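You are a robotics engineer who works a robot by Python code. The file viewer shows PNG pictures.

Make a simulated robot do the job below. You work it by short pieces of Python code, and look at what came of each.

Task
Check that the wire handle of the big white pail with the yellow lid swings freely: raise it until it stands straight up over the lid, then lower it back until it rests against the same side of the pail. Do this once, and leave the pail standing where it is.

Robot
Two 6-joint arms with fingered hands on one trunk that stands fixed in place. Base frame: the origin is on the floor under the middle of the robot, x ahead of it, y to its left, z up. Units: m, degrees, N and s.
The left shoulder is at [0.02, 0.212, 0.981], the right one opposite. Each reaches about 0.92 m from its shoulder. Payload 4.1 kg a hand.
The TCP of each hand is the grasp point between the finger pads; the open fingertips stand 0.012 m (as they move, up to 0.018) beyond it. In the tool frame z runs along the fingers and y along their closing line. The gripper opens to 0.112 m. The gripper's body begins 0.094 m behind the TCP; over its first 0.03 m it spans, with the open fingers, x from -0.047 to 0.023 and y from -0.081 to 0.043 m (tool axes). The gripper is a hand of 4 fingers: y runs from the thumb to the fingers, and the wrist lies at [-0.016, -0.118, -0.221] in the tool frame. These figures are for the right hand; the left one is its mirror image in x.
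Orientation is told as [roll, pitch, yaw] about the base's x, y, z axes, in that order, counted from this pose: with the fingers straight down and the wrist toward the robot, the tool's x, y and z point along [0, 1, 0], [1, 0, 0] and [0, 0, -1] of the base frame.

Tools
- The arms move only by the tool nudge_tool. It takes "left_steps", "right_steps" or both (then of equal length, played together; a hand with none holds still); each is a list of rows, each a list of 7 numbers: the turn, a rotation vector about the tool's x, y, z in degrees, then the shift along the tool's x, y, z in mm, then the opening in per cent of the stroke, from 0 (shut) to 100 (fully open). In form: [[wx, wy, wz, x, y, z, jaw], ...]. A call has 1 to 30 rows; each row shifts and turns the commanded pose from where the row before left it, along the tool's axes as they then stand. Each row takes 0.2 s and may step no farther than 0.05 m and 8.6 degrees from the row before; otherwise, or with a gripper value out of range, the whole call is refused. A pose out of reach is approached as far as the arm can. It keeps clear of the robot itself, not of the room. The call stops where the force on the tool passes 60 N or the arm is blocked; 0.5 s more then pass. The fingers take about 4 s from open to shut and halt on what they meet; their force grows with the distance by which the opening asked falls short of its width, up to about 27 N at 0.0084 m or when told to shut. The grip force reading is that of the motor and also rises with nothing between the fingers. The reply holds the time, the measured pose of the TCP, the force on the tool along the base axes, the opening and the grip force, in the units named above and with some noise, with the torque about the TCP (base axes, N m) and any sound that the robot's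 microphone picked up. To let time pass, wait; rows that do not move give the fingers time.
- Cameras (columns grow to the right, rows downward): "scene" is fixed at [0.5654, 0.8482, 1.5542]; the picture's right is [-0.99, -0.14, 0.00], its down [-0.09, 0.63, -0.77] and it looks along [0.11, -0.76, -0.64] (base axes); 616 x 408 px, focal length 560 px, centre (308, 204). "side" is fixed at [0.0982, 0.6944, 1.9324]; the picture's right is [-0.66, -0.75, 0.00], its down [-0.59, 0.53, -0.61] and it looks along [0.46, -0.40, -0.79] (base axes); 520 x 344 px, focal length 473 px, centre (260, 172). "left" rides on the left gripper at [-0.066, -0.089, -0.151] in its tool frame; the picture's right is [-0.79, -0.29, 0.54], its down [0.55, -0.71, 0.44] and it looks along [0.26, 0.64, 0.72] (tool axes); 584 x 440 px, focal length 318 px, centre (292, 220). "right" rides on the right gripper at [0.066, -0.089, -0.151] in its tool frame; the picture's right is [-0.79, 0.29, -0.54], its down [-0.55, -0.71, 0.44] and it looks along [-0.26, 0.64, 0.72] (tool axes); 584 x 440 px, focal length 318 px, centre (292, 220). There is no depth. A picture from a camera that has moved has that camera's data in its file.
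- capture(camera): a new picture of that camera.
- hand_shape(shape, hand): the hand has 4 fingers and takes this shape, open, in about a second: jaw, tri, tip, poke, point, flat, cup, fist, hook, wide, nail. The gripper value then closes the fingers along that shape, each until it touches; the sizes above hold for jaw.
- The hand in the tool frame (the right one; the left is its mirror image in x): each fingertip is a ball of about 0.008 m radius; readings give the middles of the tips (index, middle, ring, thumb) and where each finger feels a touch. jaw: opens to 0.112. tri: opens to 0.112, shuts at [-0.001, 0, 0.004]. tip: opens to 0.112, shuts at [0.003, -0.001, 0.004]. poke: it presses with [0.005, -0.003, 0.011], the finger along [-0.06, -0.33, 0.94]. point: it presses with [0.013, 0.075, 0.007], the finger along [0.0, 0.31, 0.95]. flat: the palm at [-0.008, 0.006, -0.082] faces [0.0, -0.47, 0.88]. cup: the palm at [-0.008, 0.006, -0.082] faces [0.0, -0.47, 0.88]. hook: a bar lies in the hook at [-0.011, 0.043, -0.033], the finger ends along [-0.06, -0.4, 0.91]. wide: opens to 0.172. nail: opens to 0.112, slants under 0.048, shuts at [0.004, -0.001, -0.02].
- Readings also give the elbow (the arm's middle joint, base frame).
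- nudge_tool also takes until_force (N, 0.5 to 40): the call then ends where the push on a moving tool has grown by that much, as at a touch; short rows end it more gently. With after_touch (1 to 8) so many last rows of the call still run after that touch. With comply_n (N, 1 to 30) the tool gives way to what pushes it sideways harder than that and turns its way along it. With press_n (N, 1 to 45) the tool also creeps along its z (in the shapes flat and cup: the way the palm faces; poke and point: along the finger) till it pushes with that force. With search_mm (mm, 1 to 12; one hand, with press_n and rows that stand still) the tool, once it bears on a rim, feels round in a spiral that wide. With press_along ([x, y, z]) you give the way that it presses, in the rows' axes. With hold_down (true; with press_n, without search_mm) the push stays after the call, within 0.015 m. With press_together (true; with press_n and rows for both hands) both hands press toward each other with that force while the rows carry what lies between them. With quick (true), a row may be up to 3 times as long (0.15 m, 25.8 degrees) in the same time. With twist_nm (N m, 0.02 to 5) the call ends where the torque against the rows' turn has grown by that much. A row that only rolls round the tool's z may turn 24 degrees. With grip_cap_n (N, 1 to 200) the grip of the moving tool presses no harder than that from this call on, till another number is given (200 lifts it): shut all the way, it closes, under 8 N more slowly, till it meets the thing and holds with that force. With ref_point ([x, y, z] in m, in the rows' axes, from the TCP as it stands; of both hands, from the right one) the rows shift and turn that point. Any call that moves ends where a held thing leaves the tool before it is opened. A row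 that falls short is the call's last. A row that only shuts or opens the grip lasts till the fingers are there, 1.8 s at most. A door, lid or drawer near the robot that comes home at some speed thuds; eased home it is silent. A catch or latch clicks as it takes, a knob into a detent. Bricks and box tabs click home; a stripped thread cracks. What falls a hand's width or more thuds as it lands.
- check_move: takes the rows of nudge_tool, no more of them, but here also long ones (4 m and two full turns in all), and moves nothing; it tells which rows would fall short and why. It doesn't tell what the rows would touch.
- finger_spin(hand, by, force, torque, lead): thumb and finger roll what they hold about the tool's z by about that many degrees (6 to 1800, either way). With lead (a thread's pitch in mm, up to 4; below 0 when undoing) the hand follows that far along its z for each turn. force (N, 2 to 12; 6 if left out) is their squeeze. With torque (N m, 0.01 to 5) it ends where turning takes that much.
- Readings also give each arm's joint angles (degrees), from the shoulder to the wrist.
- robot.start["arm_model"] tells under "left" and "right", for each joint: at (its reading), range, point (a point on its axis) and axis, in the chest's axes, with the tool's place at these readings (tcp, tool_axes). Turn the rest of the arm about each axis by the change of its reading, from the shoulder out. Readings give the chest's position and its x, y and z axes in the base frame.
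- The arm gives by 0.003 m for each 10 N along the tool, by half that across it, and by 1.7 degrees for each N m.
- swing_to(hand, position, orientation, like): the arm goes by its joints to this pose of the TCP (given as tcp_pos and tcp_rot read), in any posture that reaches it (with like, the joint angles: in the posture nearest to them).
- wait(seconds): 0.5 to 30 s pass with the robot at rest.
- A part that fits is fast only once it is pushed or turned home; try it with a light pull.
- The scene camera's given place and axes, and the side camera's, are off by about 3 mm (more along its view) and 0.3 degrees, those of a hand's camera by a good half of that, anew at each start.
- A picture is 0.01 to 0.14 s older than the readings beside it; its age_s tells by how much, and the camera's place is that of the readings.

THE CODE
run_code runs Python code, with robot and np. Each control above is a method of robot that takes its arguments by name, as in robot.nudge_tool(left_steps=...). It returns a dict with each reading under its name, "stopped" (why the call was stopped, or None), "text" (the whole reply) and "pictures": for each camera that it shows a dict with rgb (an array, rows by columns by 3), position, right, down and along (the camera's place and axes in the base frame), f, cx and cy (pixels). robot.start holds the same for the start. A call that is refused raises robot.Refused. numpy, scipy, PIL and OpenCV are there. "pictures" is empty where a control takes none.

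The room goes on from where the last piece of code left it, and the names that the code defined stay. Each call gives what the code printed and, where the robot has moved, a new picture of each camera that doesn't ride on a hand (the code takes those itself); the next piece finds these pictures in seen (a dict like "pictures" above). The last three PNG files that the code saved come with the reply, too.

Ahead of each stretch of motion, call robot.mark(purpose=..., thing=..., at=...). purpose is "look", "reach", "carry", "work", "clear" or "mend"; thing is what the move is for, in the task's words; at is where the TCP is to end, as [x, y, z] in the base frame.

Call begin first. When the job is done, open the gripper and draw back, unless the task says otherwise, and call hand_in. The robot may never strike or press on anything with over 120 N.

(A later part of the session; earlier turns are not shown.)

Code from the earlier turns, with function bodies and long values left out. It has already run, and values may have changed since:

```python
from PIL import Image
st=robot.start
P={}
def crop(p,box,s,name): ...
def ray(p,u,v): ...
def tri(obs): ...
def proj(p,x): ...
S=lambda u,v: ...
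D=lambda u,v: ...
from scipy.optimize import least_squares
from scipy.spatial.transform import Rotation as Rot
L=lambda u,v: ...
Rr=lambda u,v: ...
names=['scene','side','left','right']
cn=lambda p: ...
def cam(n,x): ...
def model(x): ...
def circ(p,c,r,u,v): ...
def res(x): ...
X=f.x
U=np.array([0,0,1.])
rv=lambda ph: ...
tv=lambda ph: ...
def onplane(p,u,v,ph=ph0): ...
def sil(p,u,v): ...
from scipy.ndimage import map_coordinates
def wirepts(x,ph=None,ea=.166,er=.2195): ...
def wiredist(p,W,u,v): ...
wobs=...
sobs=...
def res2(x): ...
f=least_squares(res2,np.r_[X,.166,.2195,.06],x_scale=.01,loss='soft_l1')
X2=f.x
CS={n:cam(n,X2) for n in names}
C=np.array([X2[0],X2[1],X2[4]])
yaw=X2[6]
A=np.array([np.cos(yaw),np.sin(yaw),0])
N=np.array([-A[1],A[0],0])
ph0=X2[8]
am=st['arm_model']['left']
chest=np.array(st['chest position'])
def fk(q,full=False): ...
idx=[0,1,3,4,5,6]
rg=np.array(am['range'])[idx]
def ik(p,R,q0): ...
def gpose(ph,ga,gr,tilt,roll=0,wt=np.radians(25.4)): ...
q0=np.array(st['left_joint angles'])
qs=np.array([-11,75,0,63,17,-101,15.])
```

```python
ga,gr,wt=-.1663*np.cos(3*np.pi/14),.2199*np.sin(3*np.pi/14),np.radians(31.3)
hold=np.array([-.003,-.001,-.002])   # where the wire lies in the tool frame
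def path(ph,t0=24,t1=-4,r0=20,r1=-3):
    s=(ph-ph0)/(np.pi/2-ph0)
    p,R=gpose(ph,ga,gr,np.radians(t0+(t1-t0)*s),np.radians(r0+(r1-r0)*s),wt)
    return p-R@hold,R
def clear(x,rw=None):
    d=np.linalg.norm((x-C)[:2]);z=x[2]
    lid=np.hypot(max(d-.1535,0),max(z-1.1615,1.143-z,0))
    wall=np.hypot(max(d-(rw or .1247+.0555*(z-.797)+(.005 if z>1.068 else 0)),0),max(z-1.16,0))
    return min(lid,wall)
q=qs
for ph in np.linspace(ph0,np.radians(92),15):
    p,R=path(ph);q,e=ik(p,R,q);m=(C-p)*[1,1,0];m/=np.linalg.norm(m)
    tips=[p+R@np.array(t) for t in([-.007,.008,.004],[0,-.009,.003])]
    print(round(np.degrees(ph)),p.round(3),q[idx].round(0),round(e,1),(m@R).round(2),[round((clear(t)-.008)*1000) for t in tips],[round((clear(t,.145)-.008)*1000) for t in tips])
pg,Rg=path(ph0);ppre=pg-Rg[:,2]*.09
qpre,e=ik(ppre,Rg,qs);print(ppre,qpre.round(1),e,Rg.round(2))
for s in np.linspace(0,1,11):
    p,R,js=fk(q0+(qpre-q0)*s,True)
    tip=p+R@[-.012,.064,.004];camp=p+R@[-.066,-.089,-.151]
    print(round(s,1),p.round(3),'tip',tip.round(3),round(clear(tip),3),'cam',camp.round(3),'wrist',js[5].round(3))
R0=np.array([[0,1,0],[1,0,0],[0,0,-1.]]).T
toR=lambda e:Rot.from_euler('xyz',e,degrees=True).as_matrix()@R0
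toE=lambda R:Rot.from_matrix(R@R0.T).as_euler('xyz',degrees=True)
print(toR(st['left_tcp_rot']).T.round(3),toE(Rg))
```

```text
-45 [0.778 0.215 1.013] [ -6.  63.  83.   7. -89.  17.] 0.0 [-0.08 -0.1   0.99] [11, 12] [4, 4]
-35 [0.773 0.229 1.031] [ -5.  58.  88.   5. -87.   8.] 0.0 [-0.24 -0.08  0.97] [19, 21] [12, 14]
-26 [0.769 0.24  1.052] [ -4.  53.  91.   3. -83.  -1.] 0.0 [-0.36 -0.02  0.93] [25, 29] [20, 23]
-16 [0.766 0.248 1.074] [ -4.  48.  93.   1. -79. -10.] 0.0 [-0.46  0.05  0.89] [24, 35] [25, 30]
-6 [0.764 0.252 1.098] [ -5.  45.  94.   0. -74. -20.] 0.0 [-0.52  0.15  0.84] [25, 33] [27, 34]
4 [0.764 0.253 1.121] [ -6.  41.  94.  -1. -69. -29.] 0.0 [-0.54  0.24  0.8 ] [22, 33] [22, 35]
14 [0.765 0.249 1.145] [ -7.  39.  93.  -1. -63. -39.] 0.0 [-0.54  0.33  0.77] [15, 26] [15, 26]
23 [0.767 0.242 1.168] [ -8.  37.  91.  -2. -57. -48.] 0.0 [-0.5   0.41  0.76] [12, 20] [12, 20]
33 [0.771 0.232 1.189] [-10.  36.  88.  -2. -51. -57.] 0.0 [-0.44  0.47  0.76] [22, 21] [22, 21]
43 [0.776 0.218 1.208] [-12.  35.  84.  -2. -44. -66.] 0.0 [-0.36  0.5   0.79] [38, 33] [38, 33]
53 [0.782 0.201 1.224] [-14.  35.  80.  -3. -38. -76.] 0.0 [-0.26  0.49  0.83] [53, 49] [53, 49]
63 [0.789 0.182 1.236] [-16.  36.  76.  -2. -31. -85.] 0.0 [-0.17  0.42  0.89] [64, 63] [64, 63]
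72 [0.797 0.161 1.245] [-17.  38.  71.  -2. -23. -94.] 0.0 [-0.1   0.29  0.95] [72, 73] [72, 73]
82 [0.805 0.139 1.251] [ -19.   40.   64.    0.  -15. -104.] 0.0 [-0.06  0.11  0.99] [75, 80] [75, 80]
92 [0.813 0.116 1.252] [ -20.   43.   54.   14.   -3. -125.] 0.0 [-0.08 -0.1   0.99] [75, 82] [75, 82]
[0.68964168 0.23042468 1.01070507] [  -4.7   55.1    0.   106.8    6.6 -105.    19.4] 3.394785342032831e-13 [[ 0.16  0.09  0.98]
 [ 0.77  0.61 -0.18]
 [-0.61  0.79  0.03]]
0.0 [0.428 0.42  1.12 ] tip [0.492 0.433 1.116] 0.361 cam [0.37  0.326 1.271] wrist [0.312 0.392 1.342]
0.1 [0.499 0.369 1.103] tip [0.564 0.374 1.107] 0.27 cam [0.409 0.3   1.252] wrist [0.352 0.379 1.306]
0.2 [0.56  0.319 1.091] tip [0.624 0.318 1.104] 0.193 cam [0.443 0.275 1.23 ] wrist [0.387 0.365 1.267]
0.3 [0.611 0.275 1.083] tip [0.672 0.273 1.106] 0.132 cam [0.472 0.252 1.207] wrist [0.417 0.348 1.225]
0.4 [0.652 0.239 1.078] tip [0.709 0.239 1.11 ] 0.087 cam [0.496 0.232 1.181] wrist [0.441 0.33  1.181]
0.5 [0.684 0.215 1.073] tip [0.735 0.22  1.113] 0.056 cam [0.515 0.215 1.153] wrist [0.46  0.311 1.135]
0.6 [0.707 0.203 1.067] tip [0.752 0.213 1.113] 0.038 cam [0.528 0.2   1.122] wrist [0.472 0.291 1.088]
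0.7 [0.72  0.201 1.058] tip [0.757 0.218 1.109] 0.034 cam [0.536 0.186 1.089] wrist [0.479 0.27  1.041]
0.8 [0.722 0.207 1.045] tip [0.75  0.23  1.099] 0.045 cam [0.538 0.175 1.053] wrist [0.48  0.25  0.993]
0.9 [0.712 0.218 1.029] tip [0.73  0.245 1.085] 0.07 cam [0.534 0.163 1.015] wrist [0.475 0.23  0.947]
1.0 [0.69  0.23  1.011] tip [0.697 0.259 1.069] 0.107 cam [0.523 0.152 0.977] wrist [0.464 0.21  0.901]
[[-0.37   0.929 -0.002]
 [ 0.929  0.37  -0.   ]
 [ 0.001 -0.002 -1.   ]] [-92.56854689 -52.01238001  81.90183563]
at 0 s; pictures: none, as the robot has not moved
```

```python
k2=np.array([-.1663*np.cos(2*np.pi/14),.2199*np.sin(2*np.pi/14)]);k3=np.array([-.1663*np.cos(3*np.pi/14),.2199*np.sin(3*np.pi/14)])
wt=np.arctan2(*(k3-k2));mid=np.array([-.0035,-.0005,.0035])
def path(ph,fr=.7,t0=24,t1=-9,r0=18,r1=-5,dep=.005):
    s=(ph-ph0)/(np.pi/2-ph0);g=k2+(k3-k2)*fr
    p,R=gpose(ph,g[0],g[1],np.radians(t0+(t1-t0)*s),np.radians(r0+(r1-r0)*s),wt)
    w=np.cos(wt)*rv(ph)+np.sin(wt)*A;inn=np.cross(w,R[:,1])
    return p+inn*dep-R@mid,R
for fr,t1,r1 in[(.7,-9,-5),(.7,-6,-6),(.6,-8,-5),(1,-14,-6)]:
  q=qs;print(fr,t1,r1)
  for ph in np.radians([-45,-20,10,18,22,26,30,50,70,80,85,90,95]):
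    p,R=path(ph,fr,t1=t1,r1=r1);q,e=ik(p,R,q)
    tips=[p+R@np.array(t) for t in([-.007,.008,.004],[0,-.009,.003])]
    print(' ',round(np.degrees(ph)),p.round(3),q[idx].round(0),round(e,1),[round((clear(t)-.008)*1000) for t in tips],[round((clear(t,.145)-.008)*1000) for t in tips])
```

```text
0.7 -9 -5
  -45 [0.775 0.205 1.022] [ -8.  63.  82.  10. -90.  18.] 0.0 [11, 12] [4, 4]
  -20 [0.764 0.232 1.068] [ -6.  51.  92.   5. -83.  -7.] 0.0 [20, 29] [20, 23]
  10 [0.762 0.237 1.134] [ -8.  41.  93.   2. -70. -37.] 0.0 [13, 27] [13, 27]
  18 [0.764 0.233 1.151] [ -9.  40.  92.   1. -66. -45.] 0.0 [9, 19] [9, 19]
  22 [0.765 0.23  1.159] [-10.  39.  92.   1. -64. -49.] 0.0 [7, 18] [7, 18]
  26 [0.766 0.226 1.167] [-10.  38.  91.   0. -62. -53.] 0.0 [8, 15] [8, 15]
  30 [0.767 0.222 1.175] [-11.  38.  90.  -0. -60. -57.] 0.0 [11, 14] [11, 14]
  50 [0.777 0.195 1.208] [-14.  37.  85.  -3. -48. -74.] 0.0 [38, 33] [38, 33]
  70 [0.79 0.16 1.23] [-16.  38.  78.  -6. -36. -90.] 0.0 [57, 57] [57, 57]
  80 [0.797 0.14  1.235] [-18.  39.  74.  -8. -29. -96.] 0.0 [61, 64] [61, 64]
  85 [0.8   0.129 1.237] [-18.  40.  72. -10. -26. -99.] 0.0 [62, 66] [62, 66]
  90 [0.804 0.119 1.237] [ -19.   40.   70.  -12.  -22. -102.] 0.0 [61, 68] [61, 68]
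  95 [0.808 0.109 1.236] [ -19.   41.   68.  -14.  -19. -103.] 0.0 [60, 68] [60, 68]
0.7 -6 -6
  -45 [0.775 0.205 1.022] [ -8.  63.  82.  10. -90.  18.] 0.0 [11, 12] [4, 4]
  -20 [0.764 0.232 1.068] [ -6.  51.  92.   5. -84.  -6.] 0.0 [20, 29] [20, 23]
  10 [0.762 0.237 1.134] [ -8.  41.  93.   0. -70. -36.] 0.0 [13, 27] [13, 27]
  18 [0.764 0.233 1.151] [ -9.  40.  93.  -1. -66. -43.] 0.0 [10, 19] [10, 19]
  22 [0.765 0.23  1.159] [ -9.  39.  92.  -1. -64. -47.] 0.0 [8, 17] [8, 17]
  26 [0.766 0.226 1.167] [-10.  38.  91.  -2. -61. -51.] 0.0 [8, 15] [8, 15]
  30 [0.767 0.222 1.175] [-10.  38.  90.  -2. -59. -54.] 0.0 [11, 14] [11, 14]
  50 [0.777 0.195 1.208] [-13.  36.  85.  -5. -47. -71.] 0.0 [38, 33] [38, 33]
  70 [0.79 0.16 1.23] [-16.  37.  78.  -8. -33. -86.] 0.0 [57, 57] [57, 57]
  80 [0.797 0.14  1.235] [-17.  38.  74. -11. -26. -92.] 0.0 [61, 64] [61, 64]
  85 [0.801 0.129 1.237] [-18.  39.  72. -12. -22. -95.] 0.0 [62, 66] [62, 66]
  90 [0.804 0.119 1.237] [-19.  40.  69. -14. -19. -97.] 0.0 [61, 67] [61, 67]
  95 [0.808 0.109 1.236] [-19.  41.  67. -17. -15. -98.] 0.0 [60, 68] [60, 68]
0.6 -8 -5
  -45 [0.774 0.201 1.025] [ -8.  63.  82.  11. -90.  17.] 0.0 [11, 12] [4, 4]
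  -20 [0.764 0.228 1.07 ] [ -7.  51.  92.   5. -83.  -7.] 0.0 [18, 28] [19, 22]
  10 [0.762 0.232 1.133] [ -9.  41.  93.   2. -70. -37.] 0.0 [12, 26] [12, 26]
  18 [0.763 0.228 1.15 ] [-10.  40.  92.   1. -66. -45.] 0.0 [8, 18] [8, 18]
  22 [0.764 0.225 1.158] [-10.  39.  92.   1. -64. -49.] 0.0 [6, 16] [6, 16]
  26 [0.765 0.222 1.165] [-11.  39.  91.   0. -62. -52.] 0.0 [6, 14] [6, 14]
  30 [0.767 0.218 1.173] [-11.  38.  90.  -0. -60. -56.] 0.0 [9, 12] [9, 12]
  50 [0.776 0.192 1.205] [-14.  37.  85.  -3. -48. -74.] 0.0 [35, 30] [35, 30]
  70 [0.788 0.158 1.226] [-16.  38.  79.  -6. -36. -90.] 0.0 [53, 53] [53, 53]
  80 [0.795 0.138 1.231] [-18.  39.  75.  -8. -29. -96.] 0.0 [57, 60] [57, 60]
  85 [0.799 0.128 1.232] [-18.  39.  73.  -9. -25. -99.] 0.0 [57, 62] [57, 62]
  90 [0.802 0.118 1.233] [ -19.   40.   71.  -11.  -22. -102.] 0.0 [57, 63] [57, 63]
  95 [0.806 0.108 1.232] [ -19.   41.   69.  -13.  -18. -104.] 0.0 [56, 64] [56, 64]
1 -14 -6
  -45 [0.778 0.215 1.013] [ -6.  64.  82.   9. -90.  18.] 0.0 [12, 13] [5, 4]
  -20 [0.766 0.245 1.064] [ -5.  51.  91.   5. -83.  -7.] 0.0 [23, 33] [23, 27]
  10 [0.763 0.25  1.136] [ -8.  42.  92.   2. -71. -38.] 0.0 [17, 30] [17, 30]
  18 [0.765 0.246 1.155] [ -9.  40.  91.   2. -67. -46.] 0.0 [13, 23] [13, 23]
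  22 [0.766 0.242 1.164] [ -9.  39.  91.   1. -65. -50.] 0.0 [12, 21] [12, 21]
  26 [0.767 0.239 1.173] [-10.  39.  90.   1. -63. -54.] 0.0 [13, 19] [13, 19]
  30 [0.769 0.234 1.181] [-10.  38.  89.   0. -61. -58.] 0.0 [18, 19] [18, 19]
  50 [0.779 0.205 1.218] [-13.  38.  84.  -3. -51. -76.] 0.0 [48, 43] [48, 43]
  70 [0.793 0.165 1.241] [-16.  39.  77.  -8. -40. -90.] 0.0 [69, 69] [69, 69]
  80 [0.801 0.144 1.247] [-17.  40.  74. -12. -34. -95.] 0.0 [73, 76] [73, 76]
  85 [0.805 0.132 1.249] [-17.  41.  72. -15. -31. -97.] 0.0 [74, 79] [74, 79]
  90 [0.81  0.121 1.249] [-17.  42.  70. -17. -28. -99.] 0.0 [74, 80] [74, 80]
  95 [0.814 0.11  1.248] [-18.  43.  68. -21. -25. -99.] 0.0 [73, 80] [73, 80]
at 0 s; pictures: none, as the robot has not moved
```

```python
PP=dict(fr=.8,t1=-9,r1=-6)
pg,Rg=path(ph0,**PP);print(pg,Rg.round(2))
for qv in([2,36,0,118,0,-72,22],[4,38,0,116,-2,-78,22],[2,42,0,116,0,-85,21]):
    qv=np.array(qv,float);print(qv)
    for s in np.linspace(0,1,6):
        p,R,js=fk(q0+(qv-q0)*s,True)
        tip=p+R@[-.012,.064,.004];camp=p+R@[-.066,-.089,-.151]
        print(' ',round(s,1),p.round(3),'tip',round(clear(tip),3),'cam',camp.round(3),'wrist',js[5].round(3))
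    print('  rel',((p-pg)@Rg).round(3),np.degrees(Rot.from_matrix(Rg.T@R).as_rotvec()).round(0))
```

```text
[0.77604295 0.20776424 1.01840328] [[ 0.16  0.06  0.99]
 [ 0.75  0.64 -0.16]
 [-0.64  0.76  0.06]]
[  2.  36.   0. 118.   0. -72.  22.]
  0.0 [0.428 0.42  1.12 ] tip 0.361 cam [0.37  0.326 1.271] wrist [0.312 0.392 1.342]
  0.2 [0.521 0.346 1.084] tip 0.242 cam [0.42  0.291 1.232] wrist [0.363 0.377 1.278]
  0.4 [0.591 0.287 1.061] tip 0.158 cam [0.457 0.264 1.19 ] wrist [0.399 0.359 1.208]
  0.6 [0.64  0.256 1.045] tip 0.109 cam [0.482 0.246 1.145] wrist [0.421 0.34  1.135]
  0.8 [0.669 0.256 1.028] tip 0.096 cam [0.495 0.236 1.097] wrist [0.428 0.319 1.063]
  1.0 [0.672 0.28  1.007] tip 0.126 cam [0.495 0.23  1.045] wrist [0.421 0.298 0.995]
  rel [ 0.045  0.031 -0.115] [25.  7. -3.]
[  4.  38.   0. 116.  -2. -78.  22.]
  0.0 [0.428 0.42  1.12 ] tip 0.361 cam [0.37  0.326 1.271] wrist [0.312 0.392 1.342]
  0.2 [0.527 0.349 1.086] tip 0.238 cam [0.423 0.293 1.232] wrist [0.365 0.379 1.277]
  0.4 [0.601 0.293 1.066] tip 0.152 cam [0.462 0.269 1.19 ] wrist [0.404 0.363 1.205]
  0.6 [0.652 0.266 1.053] tip 0.103 cam [0.489 0.254 1.143] wrist [0.427 0.347 1.13 ]
  0.8 [0.68  0.272 1.038] tip 0.096 cam [0.502 0.247 1.093] wrist [0.436 0.329 1.055]
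  1.0 [0.679 0.3   1.018] tip 0.131 cam [0.501 0.243 1.038] wrist [0.43  0.31  0.983]
  rel [ 0.054  0.054 -0.111] [20.  6. -1.]
[  2.  42.   0. 116.   0. -85.  21.]
  0.0 [0.428 0.42  1.12 ] tip 0.361 cam [0.37  0.326 1.271] wrist [0.312 0.392 1.342]
  0.2 [0.534 0.341 1.084] tip 0.228 cam [0.427 0.288 1.229] wrist [0.37  0.375 1.273]
  0.4 [0.611 0.278 1.063] tip 0.137 cam [0.469 0.259 1.184] wrist [0.411 0.355 1.196]
  0.6 [0.662 0.248 1.048] tip 0.088 cam [0.495 0.24  1.133] wrist [0.435 0.333 1.116]
  0.8 [0.687 0.253 1.031] tip 0.084 cam [0.507 0.228 1.077] wrist [0.442 0.31  1.036]
  1.0 [0.679 0.281 1.007] tip 0.128 cam [0.502 0.221 1.018] wrist [0.432 0.286 0.959]
  rel [ 0.047  0.033 -0.108] [17.  5. -1.]
at 0 s; pictures: none, as the robot has not moved
```

```python
qv=np.array([0,38,0,117,1,-75,21.]);pv,Rv=fk(qv);print(pv,((pv-pg)@Rg).round(3))
def show(r):
    print(r['stopped'],{k:r[k] for k in r if k.startswith('left') or k=='clock'})
robot.mark(purpose='reach',thing='wire handle of the big white pail',at=pg.round(3).tolist())
r=robot.hand_shape(shape='tip',hand='left');show(r)
r=robot.swing_to(hand='left',position=pv.tolist(),orientation=toE(Rv).tolist(),like=qv.tolist());print(r['text'])
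def pose(r):return np.array(r['left_tcp_pos']),toR(r['left_tcp_rot'])
pl=robot.capture(camera='left')['pictures']['left'];PL1=pl
from PIL import ImageDraw
def overlay(p,name,ph=None,s=2,box=None,camp=None,extra=[]):
    h,w=p['rgb'].shape[:2];box=box or (0,0,w,h)
    im=Image.fromarray(p['rgb']).crop(box);im=im.resize((im.width*s,im.height*s),Image.BICUBIC);d=ImageDraw.Draw(im)
    for x,c in [(x,'red') for x in wirepts(X2,ph,X2[36],X2[37])]+[(x,'lime') for x in extra]:
        u,v=proj(camp or p,x);u=(u-box[0])*s;v=(v-box[1])*s;d.ellipse([u-2,v-2,u+2,v+2],fill=c)
    im.save(name)
overlay(pl,'a.png',extra=[pg])
```

```text
[0.67790196 0.26190866 1.00984551] [ 0.031  0.022 -0.106]
None {'clock': 0.9, 'left_tcp_pos': [0.4276, 0.4193, 1.1208], 'left_tcp_rot': [-0.1, 0.0, 21.7], 'left_force': [-0.6, 0.1, 0.6], 'left_moment': [0.01, -0.01, -0.04], 'left_finger_gap': 0.108, 'left_finger_force': 0.0, 'left_shape': 'tip', 'left_fingertips': [[-0.0124, 0.0616, 0.0039], [0.0107, -0.0144, -0.0334], [0.0267, -0.0185, -0.0371], [0.0, -0.0643, 0.0026]], 'left_joint angles': [-0.4, -5.3, 0.0, 105.2, -40.6, 48.4, 34.7], 'left_elbow': [0.0226, 0.3413, 1.3321]}
clock: 4.2
left_tcp_pos: [0.6785, 0.2617, 1.0087]
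left_tcp_rot: [-64.1, -43.3, 51.1]
left_force: [0.1, 0.7, 0.6]
left_moment: [0.01, 0.01, -0.03]
left_finger_gap: 0.108
left_finger_force: 0.1
left_shape: tip
left_fingertips: [[-0.0124, 0.0616, 0.0039], [0.0106, -0.0157, -0.0357], [0.0265, -0.0212, -0.0447], [0.0, -0.0643, 0.0026]]
left_joint angles: [0.0, 38.1, 0.0, 117.1, 0.9, -75.4, 20.8]
left_elbow: [0.2786, 0.3059, 1.2372]
right_tcp_pos: [0.4923, -0.001, 1.0385]
right_tcp_rot: [0.1, -0.1, 21.8]
right_force: [-0.1, -0.3, 0.5]
right_moment: [0.0, 0.0, 0.02]
right_finger_gap: 0.1116
right_finger_force: 0.0
right_shape: jaw
right_fingertips: [[0.0123, 0.0633, 0.0042], [-0.0109, 0.0645, 0.0035], [-0.0339, 0.0639, -0.0003], [-0.0006, -0.0639, 0.0015]]
right_joint angles: [-38.5, 21.7, 0.0, 109.5, -47.9, 32.5, 48.3]
right_elbow: [0.1553, -0.2291, 1.3313]
chest position: [-0.0004, -0.0003, 0.9807]
chest axes: [[1.0, 0.0, 0.0], [0.0, 1.0, 0.0], [0.0, 0.0, 1.0]]
at 4 s; pictures: scene, side, a.png
```

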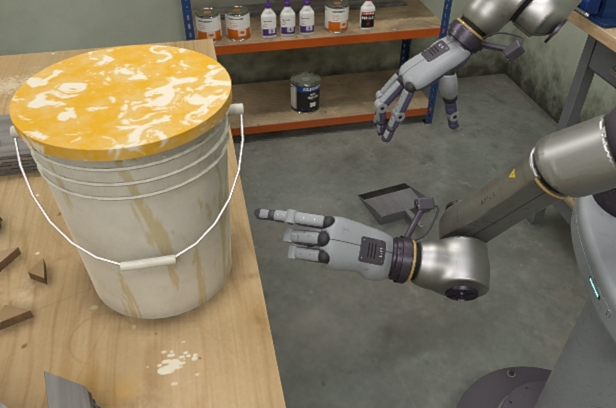

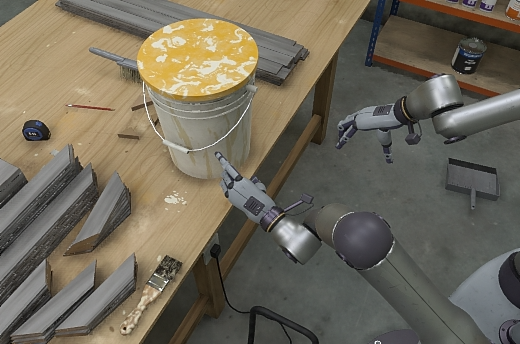

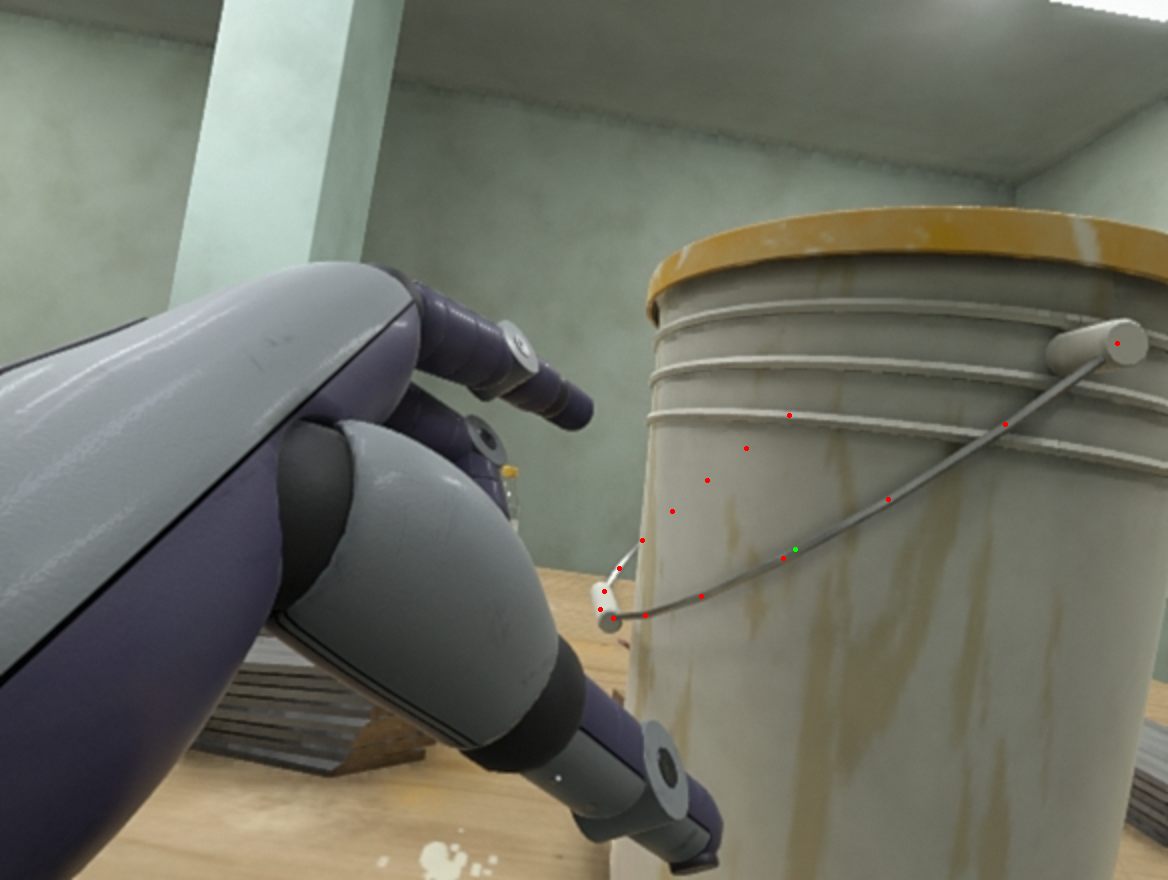

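```python
def rows(p,R,poses,jaws):
    out=[]
    for (p2,R2),j in zip(poses,jaws):
        out.append([float(v) for v in np.r_[np.degrees(Rot.from_matrix(R.T@R2).as_rotvec()),(p2-p)@R*1000,j]]);p,R=p2,R2
    return out
def slerp(Ra,Rb,s):return Ra@Rot.from_rotvec(Rot.from_matrix(Ra.T@Rb).as_rotvec()*s).as_matrix()
pc,Rc=pose(r)
pe=pg-Rg[:,2]*.025;pm=pg-Rg[:,2]*.06;n=15
ss=[.5-.5*np.cos(np.pi*i/n) for i in range(1,n+1)]
ps=[((1-s)**2*pc+2*s*(1-s)*pm+s*s*pe,slerp(Rc,Rg,s)) for s in ss]
rw=rows(pc,Rc,ps,np.linspace(100,18,n+1)[1:])
print(robot.check_move(left_steps=rw)['text'])
r=robot.nudge_tool(left_steps=rw);show(r)
cmd=ps[-1];pc,Rc=pose(r);print(((pc-pe)@Rg*1000).round(1),np.degrees(Rot.from_matrix(Rg.T@Rc).as_rotvec()).round(2))
PL2=robot.capture(camera='left')['pictures']['left'];overlay(PL2,'a.png',extra=[pg]+[pc+Rc@np.array(t) for t in r['left_fingertips']])
sc=robot.capture(camera='scene')['pictures']['scene'];overlay(sc,'b.png',s=6,box=(140,140,320,290),camp=CS['scene'],extra=[pc+Rc@np.array(t) for t in r['left_fingertips']])
```

```text
every row is in reach
left fingertips at the last pose, as now bent (base frame): [[0.757, 0.242, 1.074], [0.717, 0.216, 0.998], [0.709, 0.226, 0.982], [0.749, 0.17, 0.97]]
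None {'clock': 7.7, 'left_tcp_pos': [0.7511, 0.2129, 1.0185], 'left_tcp_rot': [-94.4, -49.9, 84.0], 'left_force': [-0.2, 0.0, 0.6], 'left_moment': [0.0, 0.01, 0.01], 'left_finger_gap': 0.0204, 'left_finger_force': 0.1, 'left_shape': 'tip', 'left_fingertips': [[-0.0074, 0.018, 0.0049], [0.0106, -0.0157, -0.0357], [0.0265, -0.0212, -0.0447], [0.0004, -0.021, 0.0027]], 'left_joint angles': [-7.0, 60.4, 0.0, 89.8, 9.8, -94.6, 18.8], 'left_elbow': [0.3586, 0.2246, 1.1364], "left joints allow a turn about the tool's z of": [190.0, -130.0]}
[-0.2  1.9 -0.4] [0.4  0.12 0.03]
at 8 s; pictures: scene, side, a.png, b.png
```

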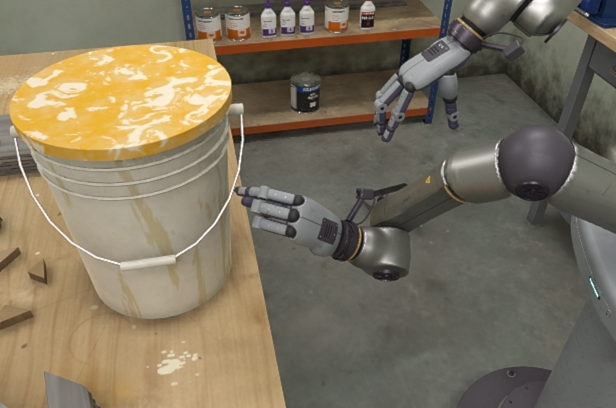

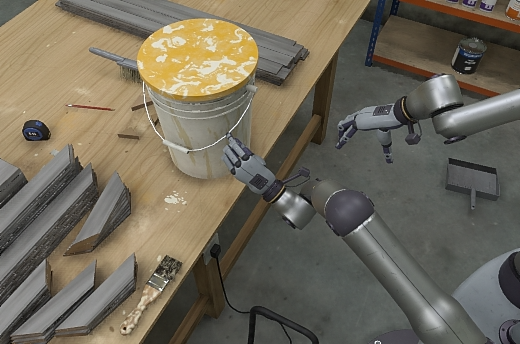

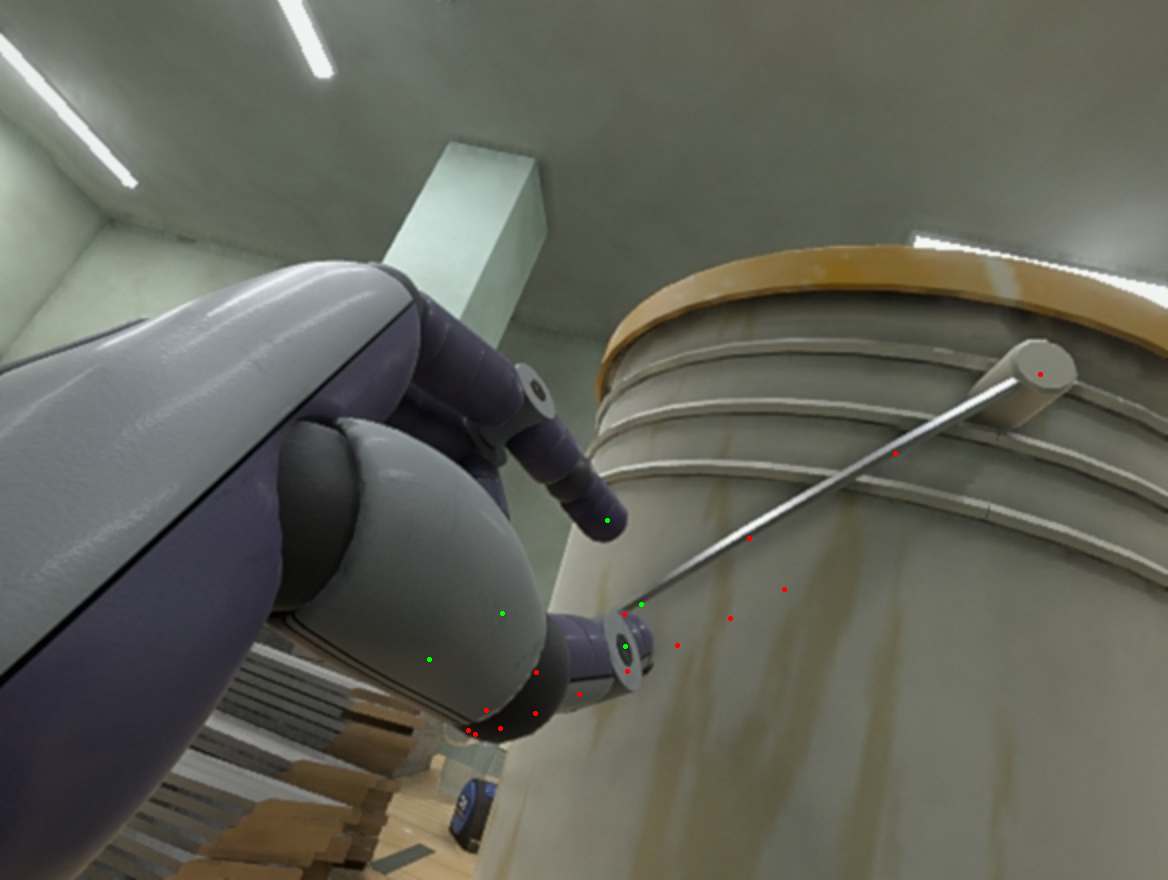

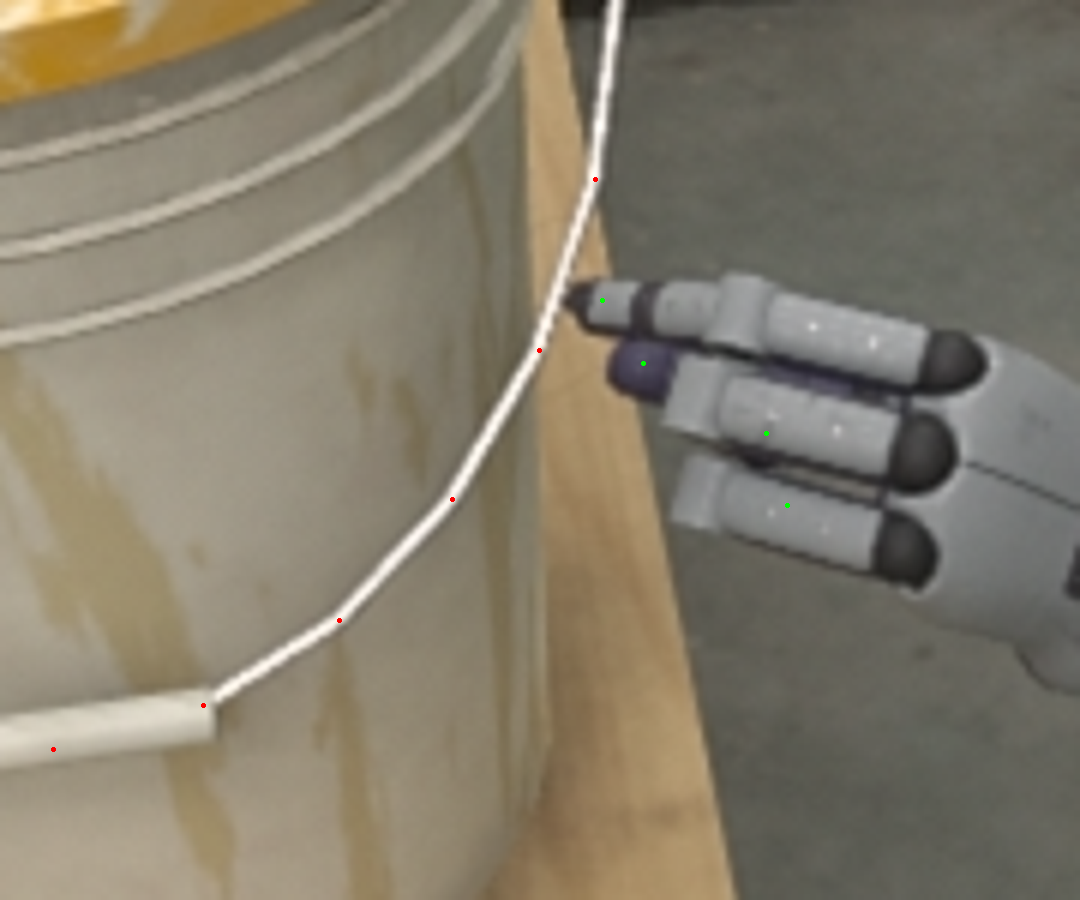

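```python
def apply(p,R,rw):
    for w in rw:
        p=p+R@np.array(w[3:6])/1000;R=R@Rot.from_rotvec(np.radians(w[:3])).as_matrix()
    return p,R
c2=apply(pv,Rv,rw);print('cmd-from-swing vs measured',((pc-c2[0])@Rg*1000).round(1),np.degrees(Rot.from_matrix(c2[1].T@Rc).as_rotvec()).round(2))
B=lambda p:np.c_[p['right'],p['down'],p['along']]
def lcam(p,x):
    d=x[24:30];T=B(p)@B(P['left']).T;o=dict(p);R=Rot.from_rotvec(T@d[3:]).as_matrix();o['position']=p['position']+T@d[:3]
    for k in['right','down','along']:o[k]=R@p[k]
    return o
# wire centre line by edge search across the predicted wire
def wire_obs(p,camp,W,segs,wr=.002):
    g=p['rgb'].astype(float).mean(2);out=[]
    for i in segs:
        for s in(.3,.5,.7):
            x=W[i]+(W[i+1]-W[i])*s;q=np.array(proj(camp,x));t=np.array(proj(camp,W[i+1]))-np.array(proj(camp,W[i]));t/=np.linalg.norm(t);nn=np.array([-t[1],t[0]])
            o=np.arange(-10,10.1,1);pr=np.mean([map_coordinates(g,[q[1]-.5+o*nn[1]+k*t[1],q[0]-.5+o*nn[0]+k*t[0]],order=1) for k in range(-3,4)],0)
            print(i,s,pr.round(0).astype(int))
crop(PL2,(290,155,550,335),5,'a.png');crop(PL1,(285,145,584,325),4,'b.png')
```

```text
cmd-from-swing vs measured [0.6 0.9 0.2] [0.33 0.15 0.25]
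at 8 s; pictures: a.png, b.png
```

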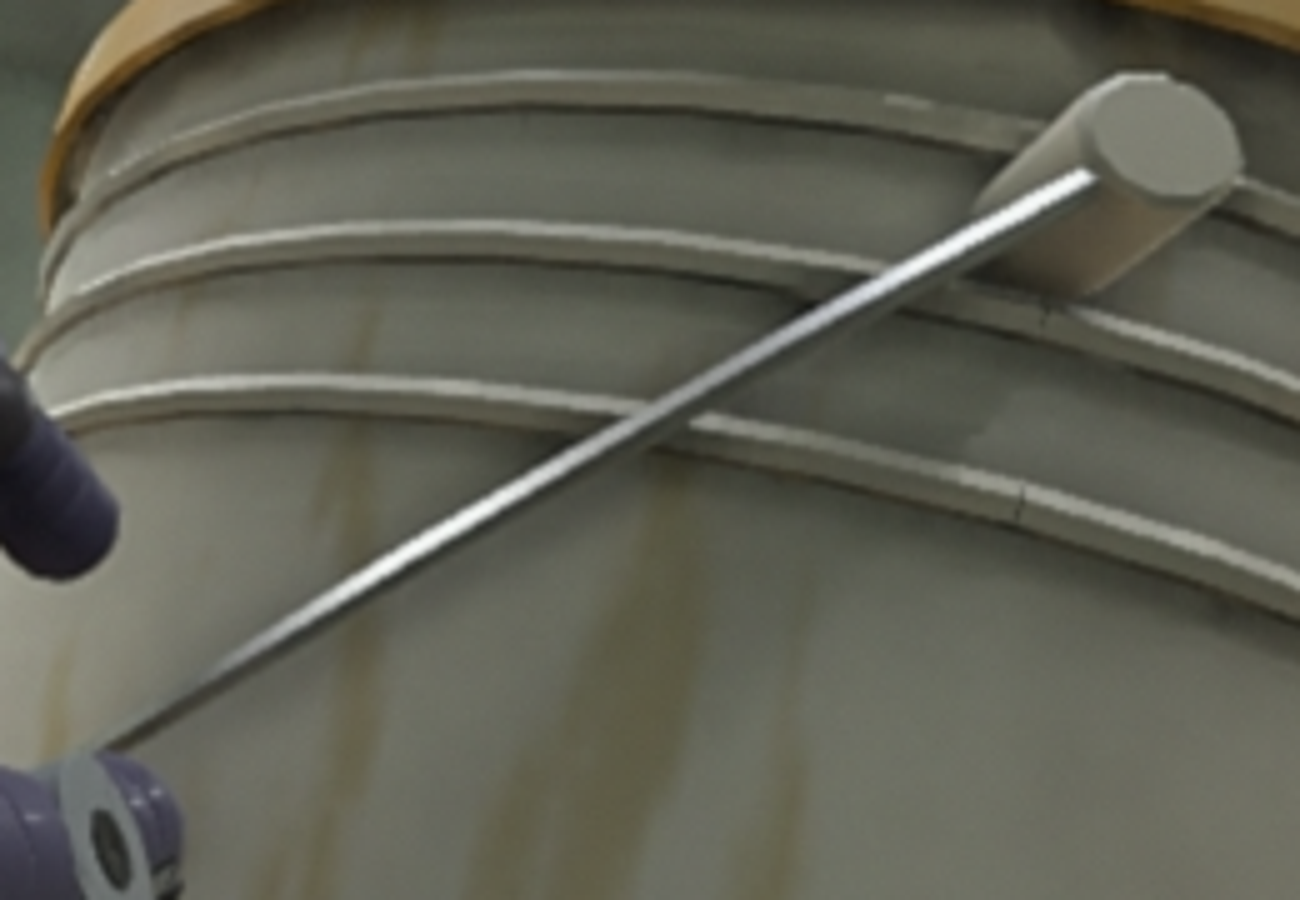

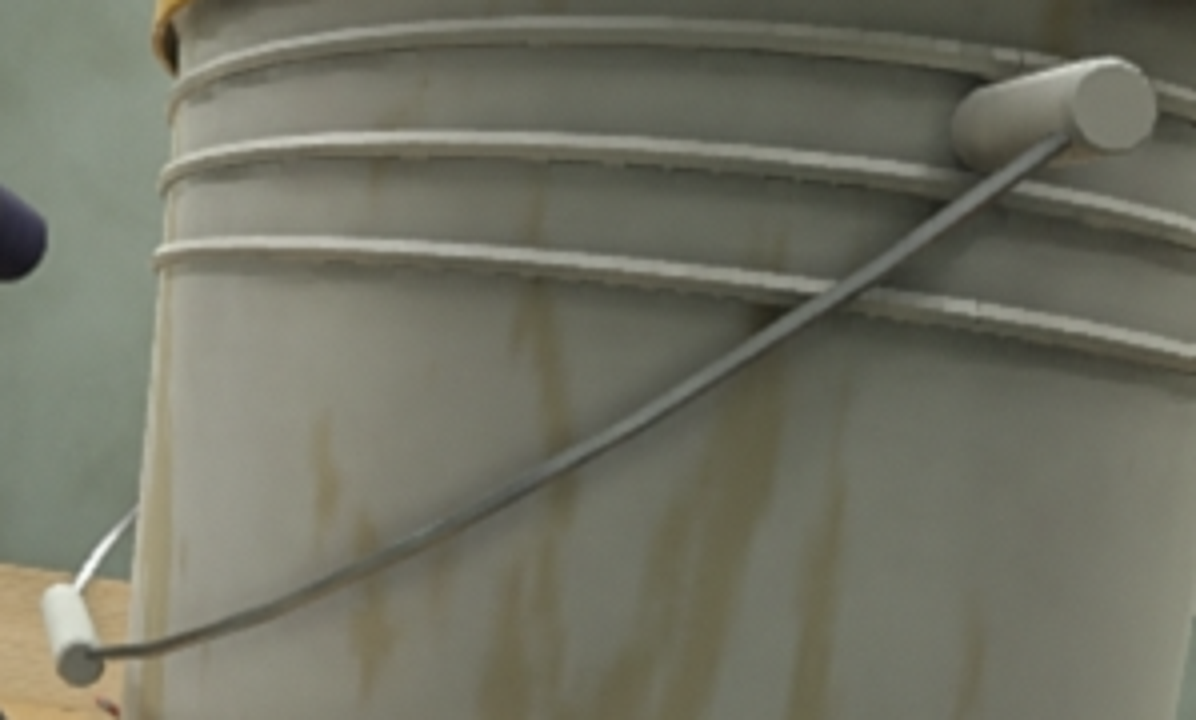

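```python
L2=lambda u,v:(PL2,290+u/5,155+v/5)
L1=lambda u,v:(PL1,285+u/4,145+v/4)
w2=[L2(1080,188),L2(900,280),L2(700,398),L2(520,493),L2(380,575),L2(240,664),L2(135,735),L1(1050,148),L1(900,252),L1(740,356),L1(630,426),L1(500,497),L1(350,574),L1(240,621),L1(130,651)]
p2=[('pn',L2(1165,138)),('pn',L1(1115,107)),('gnear',L1(79,664))]
tipw=pc+Rc@np.array(r['left_fingertips'][0]);thw=pc+Rc@np.array(r['left_fingertips'][3])
def res3(x):
    rr=list(res2(x));W=wirepts(x,None,x[36],x[37])[:7];m=model(x)
    for p,u,v in w2:rr.append(wiredist(lcam(p,x),W,u,v)/.8)
    for k,(p,u,v) in p2:rr+=list((np.array(proj(lcam(p,x),m[k]))-[u,v])/.8)
    rr+=list((np.array(proj(lcam(PL2,x),tipw))-L2(60,523)[1:])/1.)
    rr+=list((np.array(proj(cam('scene',x),thw))-[140+642/6,140+368/6])/.7)
    return np.array(rr)
f=least_squares(res3,X2,x_scale=.01,loss='soft_l1');X3=f.x
print(X3[:12].round(4),X3[36:].round(4),np.degrees(X3[[6,8]]),f.cost,f.fun[-25:].round(1),X3[24:30].round(4))
print(((wirepts(X3,None,*X3[36:38])-wirepts(X2,None,*X2[36:38]))[:5]*1000).round(1))
X2=X3;CS={n:cam(n,X2) for n in names}
C=np.array([X2[0],X2[1],X2[4]]);yaw=X2[6];A=np.array([np.cos(yaw),np.sin(yaw),0]);N=np.array([-A[1],A[0],0]);ph0=X2[8]
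k2,k3=[np.array([-X2[36]*np.cos(k*np.pi/14),X2[37]*np.sin(k*np.pi/14)]) for k in(2,3)]
pg,Rg=path(ph0,**PP);print(pg,((pg-pc)@Rc*1000).round(1))
```

```text
[ 0.9282  0.1653  1.1613  0.153   1.1109  0.1679  0.3521  0.2158 -0.7853
  0.0396  0.7989  0.125 ] [0.1663 0.2187 0.0521] [ 20.17404292 -44.99243964] 37.53137116792562 [ 0.1 -1.1  0.3 -1.6 -1.7 -1.1  0.3  1.8  0.8  0.8  1.   0.6  0.7  0.2
 -0.6  0.6 -0.1 -0.5 -2.3 -0.6  0.3 -0.3  0.3 -2.2 -0.6] [ 0.0002 -0.0006 -0.0017  0.0013  0.0011 -0.0023]
[[-3.  -0.9 -0.5]
 [-2.9 -0.9 -0.2]
 [-2.8 -1.   0.1]
 [-2.8 -1.   0.3]
 [-2.7 -1.1  0.6]]
[0.77321985 0.20674507 1.01868613] [-1.3 -2.3 22.8]
at 8 s; pictures: none, as the robot has not moved
```

```python
X2=X3.copy();X2[:2]+=.002*A[:2];C=np.array([X2[0],X2[1],X2[4]])
for n_ in('scene','side'):CS[n_]['position']=CS[n_]['position']+.002*A
pg,Rg=path(ph0,**PP)
cmd=((pc+c2[0])/2,slerp(Rc,c2[1],.5))
ss=[.2,.4,.58,.73,.85,.94,1]
ps=[(cmd[0]+(pg-cmd[0])*s,slerp(cmd[1],Rg,s)) for s in ss]
rw=rows(*cmd,ps,np.linspace(18,12,8)[1:])
r=robot.nudge_tool(left_steps=rw,until_force=3);show(r)
cmd=ps[-1];pc,Rc=pose(r);print(((pc-pg)@Rg*1000).round(1),np.degrees(Rot.from_matrix(Rg.T@Rc).as_rotvec()).round(2))
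def looks(r,ph=None,half=60):
    pc,Rc=pose(r);tips=[pc+Rc@np.array(r['left_fingertips'][i]) for i in(0,3)]
    o={c:robot.capture(camera=c)['pictures'][c] for c in('left','scene','side')}
    overlay(o['left'],'a.png',ph,s=4,box=(230,150,530,400),camp=lcam(o['left'],X2),extra=tips)
    for c,nm in(('scene','b.png'),('side','c.png')):
        u,v=[int(t) for t in proj(CS[c],pc)];h=half if c=='scene' else half*2//3
        overlay(o[c],nm,ph,s=420//h,box=(u-h,v-h,u+h,v+h),camp=CS[c],extra=tips)
    return o
o=looks(r)
```

```text
None {'clock': 9.4, 'left_tcp_pos': [0.7754, 0.207, 1.0194], 'left_tcp_rot': [-95.3, -50.0, 84.7], 'left_force': [0.4, 1.3, 0.1], 'left_moment': [0.03, 0.04, -0.01], 'left_finger_gap': 0.0149, 'left_finger_force': 0.0, 'left_shape': 'tip', 'left_fingertips': [[-0.0076, 0.0134, 0.0045], [0.011, -0.0151, -0.0353], [0.0264, -0.0205, -0.0463], [-0.0003, -0.0138, 0.0026]], 'left_joint angles': [-7.1, 63.4, 0.0, 82.3, 9.7, -90.6, 18.1], 'left_elbow': [0.3648, 0.2183, 1.1202], "left joints allow a turn about the tool's z of": [190.0, -130.0]}
[-0.7  0.3  0.4] [-0.18 -0.24 -0.01]
at 9 s; pictures: scene, side, a.png, b.png, c.png
```

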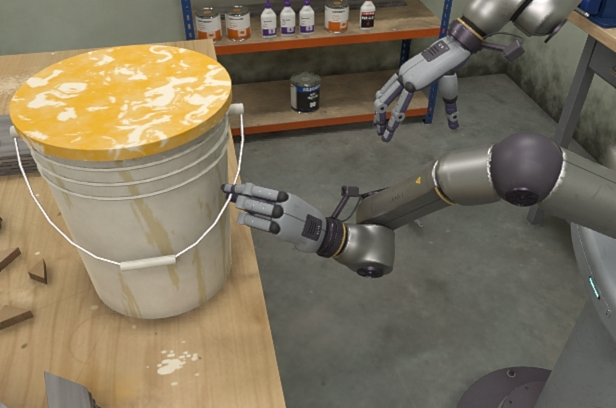

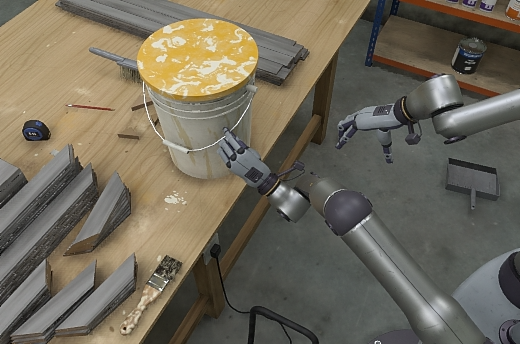

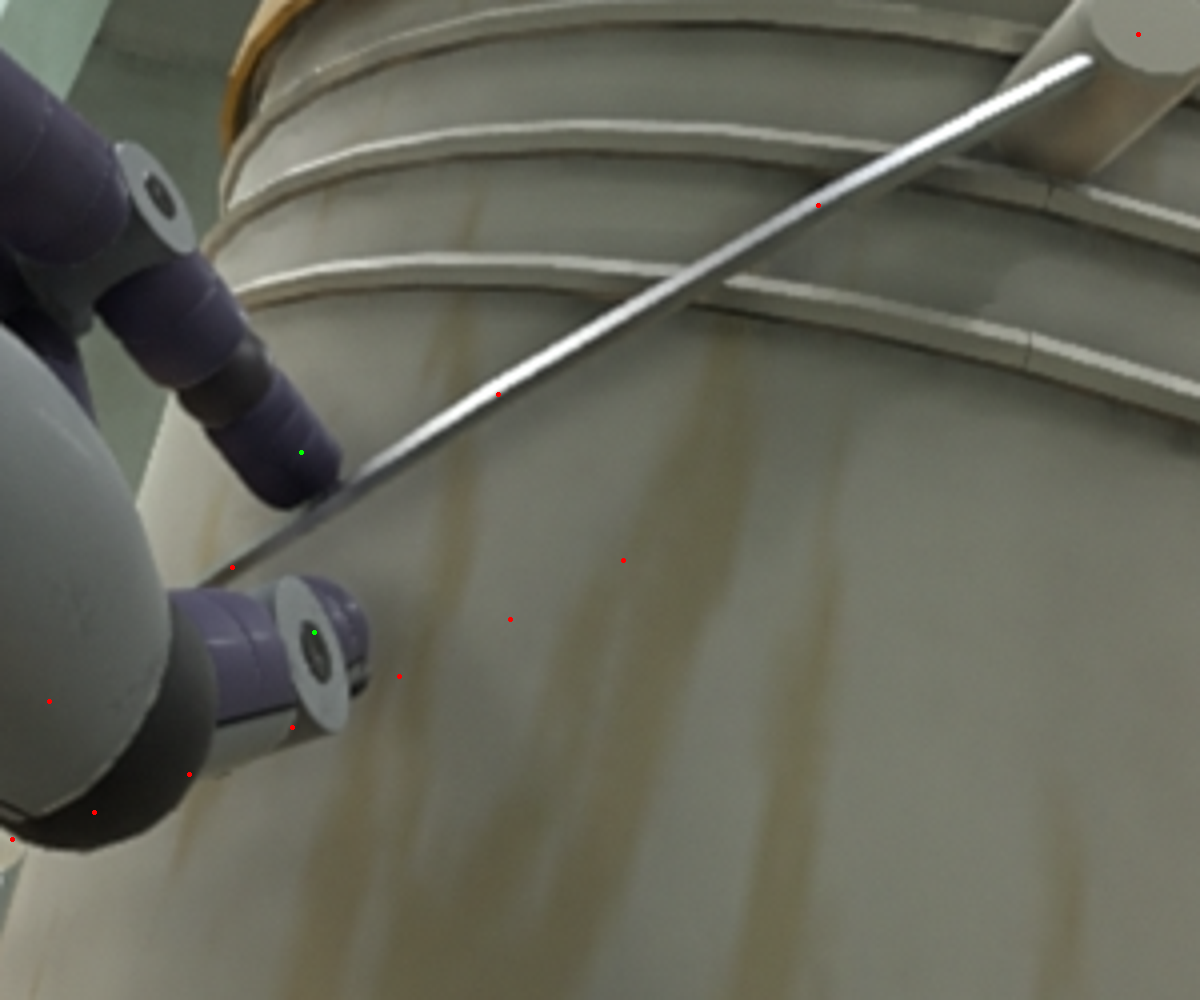

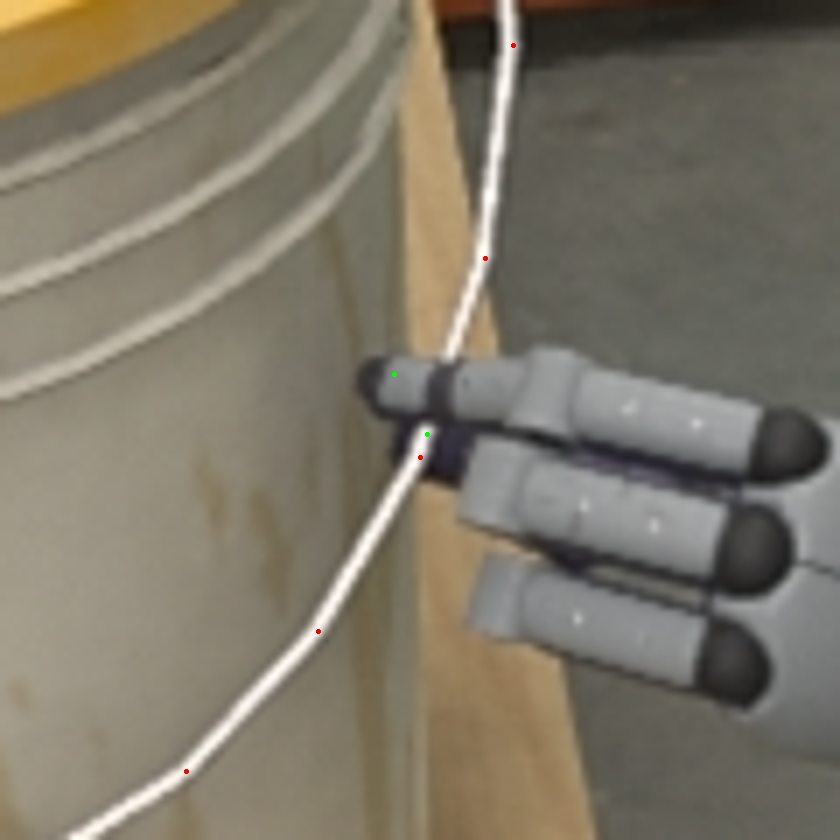

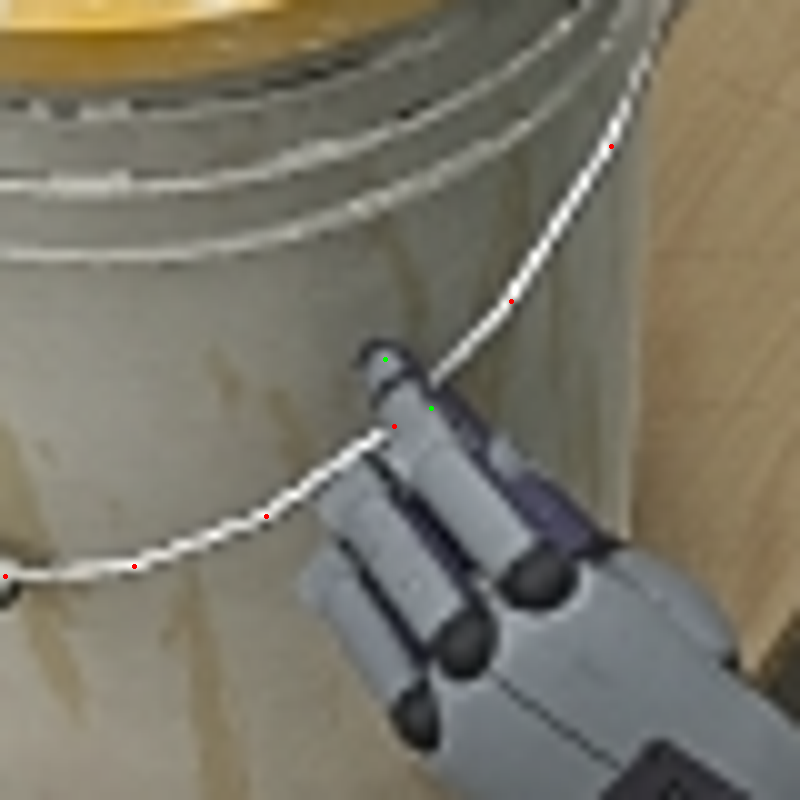

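```python
PP['dep']=.006
pg,Rg=path(ph0,**PP)
rw=rows(*cmd,[(pg,Rg)]*4,[6,0,0,0])
for w in rw[1:]:w[:6]=[0]*6
r=robot.nudge_tool(left_steps=rw,grip_cap_n=6);print(r['text'].split('right_tcp_pos')[0])
cmd=(pg,Rg);o=looks(r)
```

```text
clock: 11.3
left_tcp_pos: [0.7762, 0.2059, 1.0194]
left_tcp_rot: [-95.3, -49.9, 84.6]
left_force: [1.7, -0.1, 0.4]
left_mean force: [1.73, 0.67, 0.7]
left_moment: [-0.02, 0.05, 0.03]
left_finger_gap: 0.0004
left_finger_force: 6.4
left_shape: tip
left_fingertips: [[-0.006, 0.004, 0.0041], [0.0114, -0.0163, -0.0377], [0.027, -0.0243, -0.0542], [-0.0008, -0.0075, 0.0027]]
left_touch: [[-0.0059, 0.0001, -0.0025], -, -, [-0.0013, -0.0017, -0.0021]]
left_joint angles: [-7.1, 63.4, 0.0, 81.8, 9.7, -90.2, 18.0]
left_elbow: [0.3656, 0.2196, 1.1199]
at 11 s; pictures: scene, side, a.png, b.png, c.png
```

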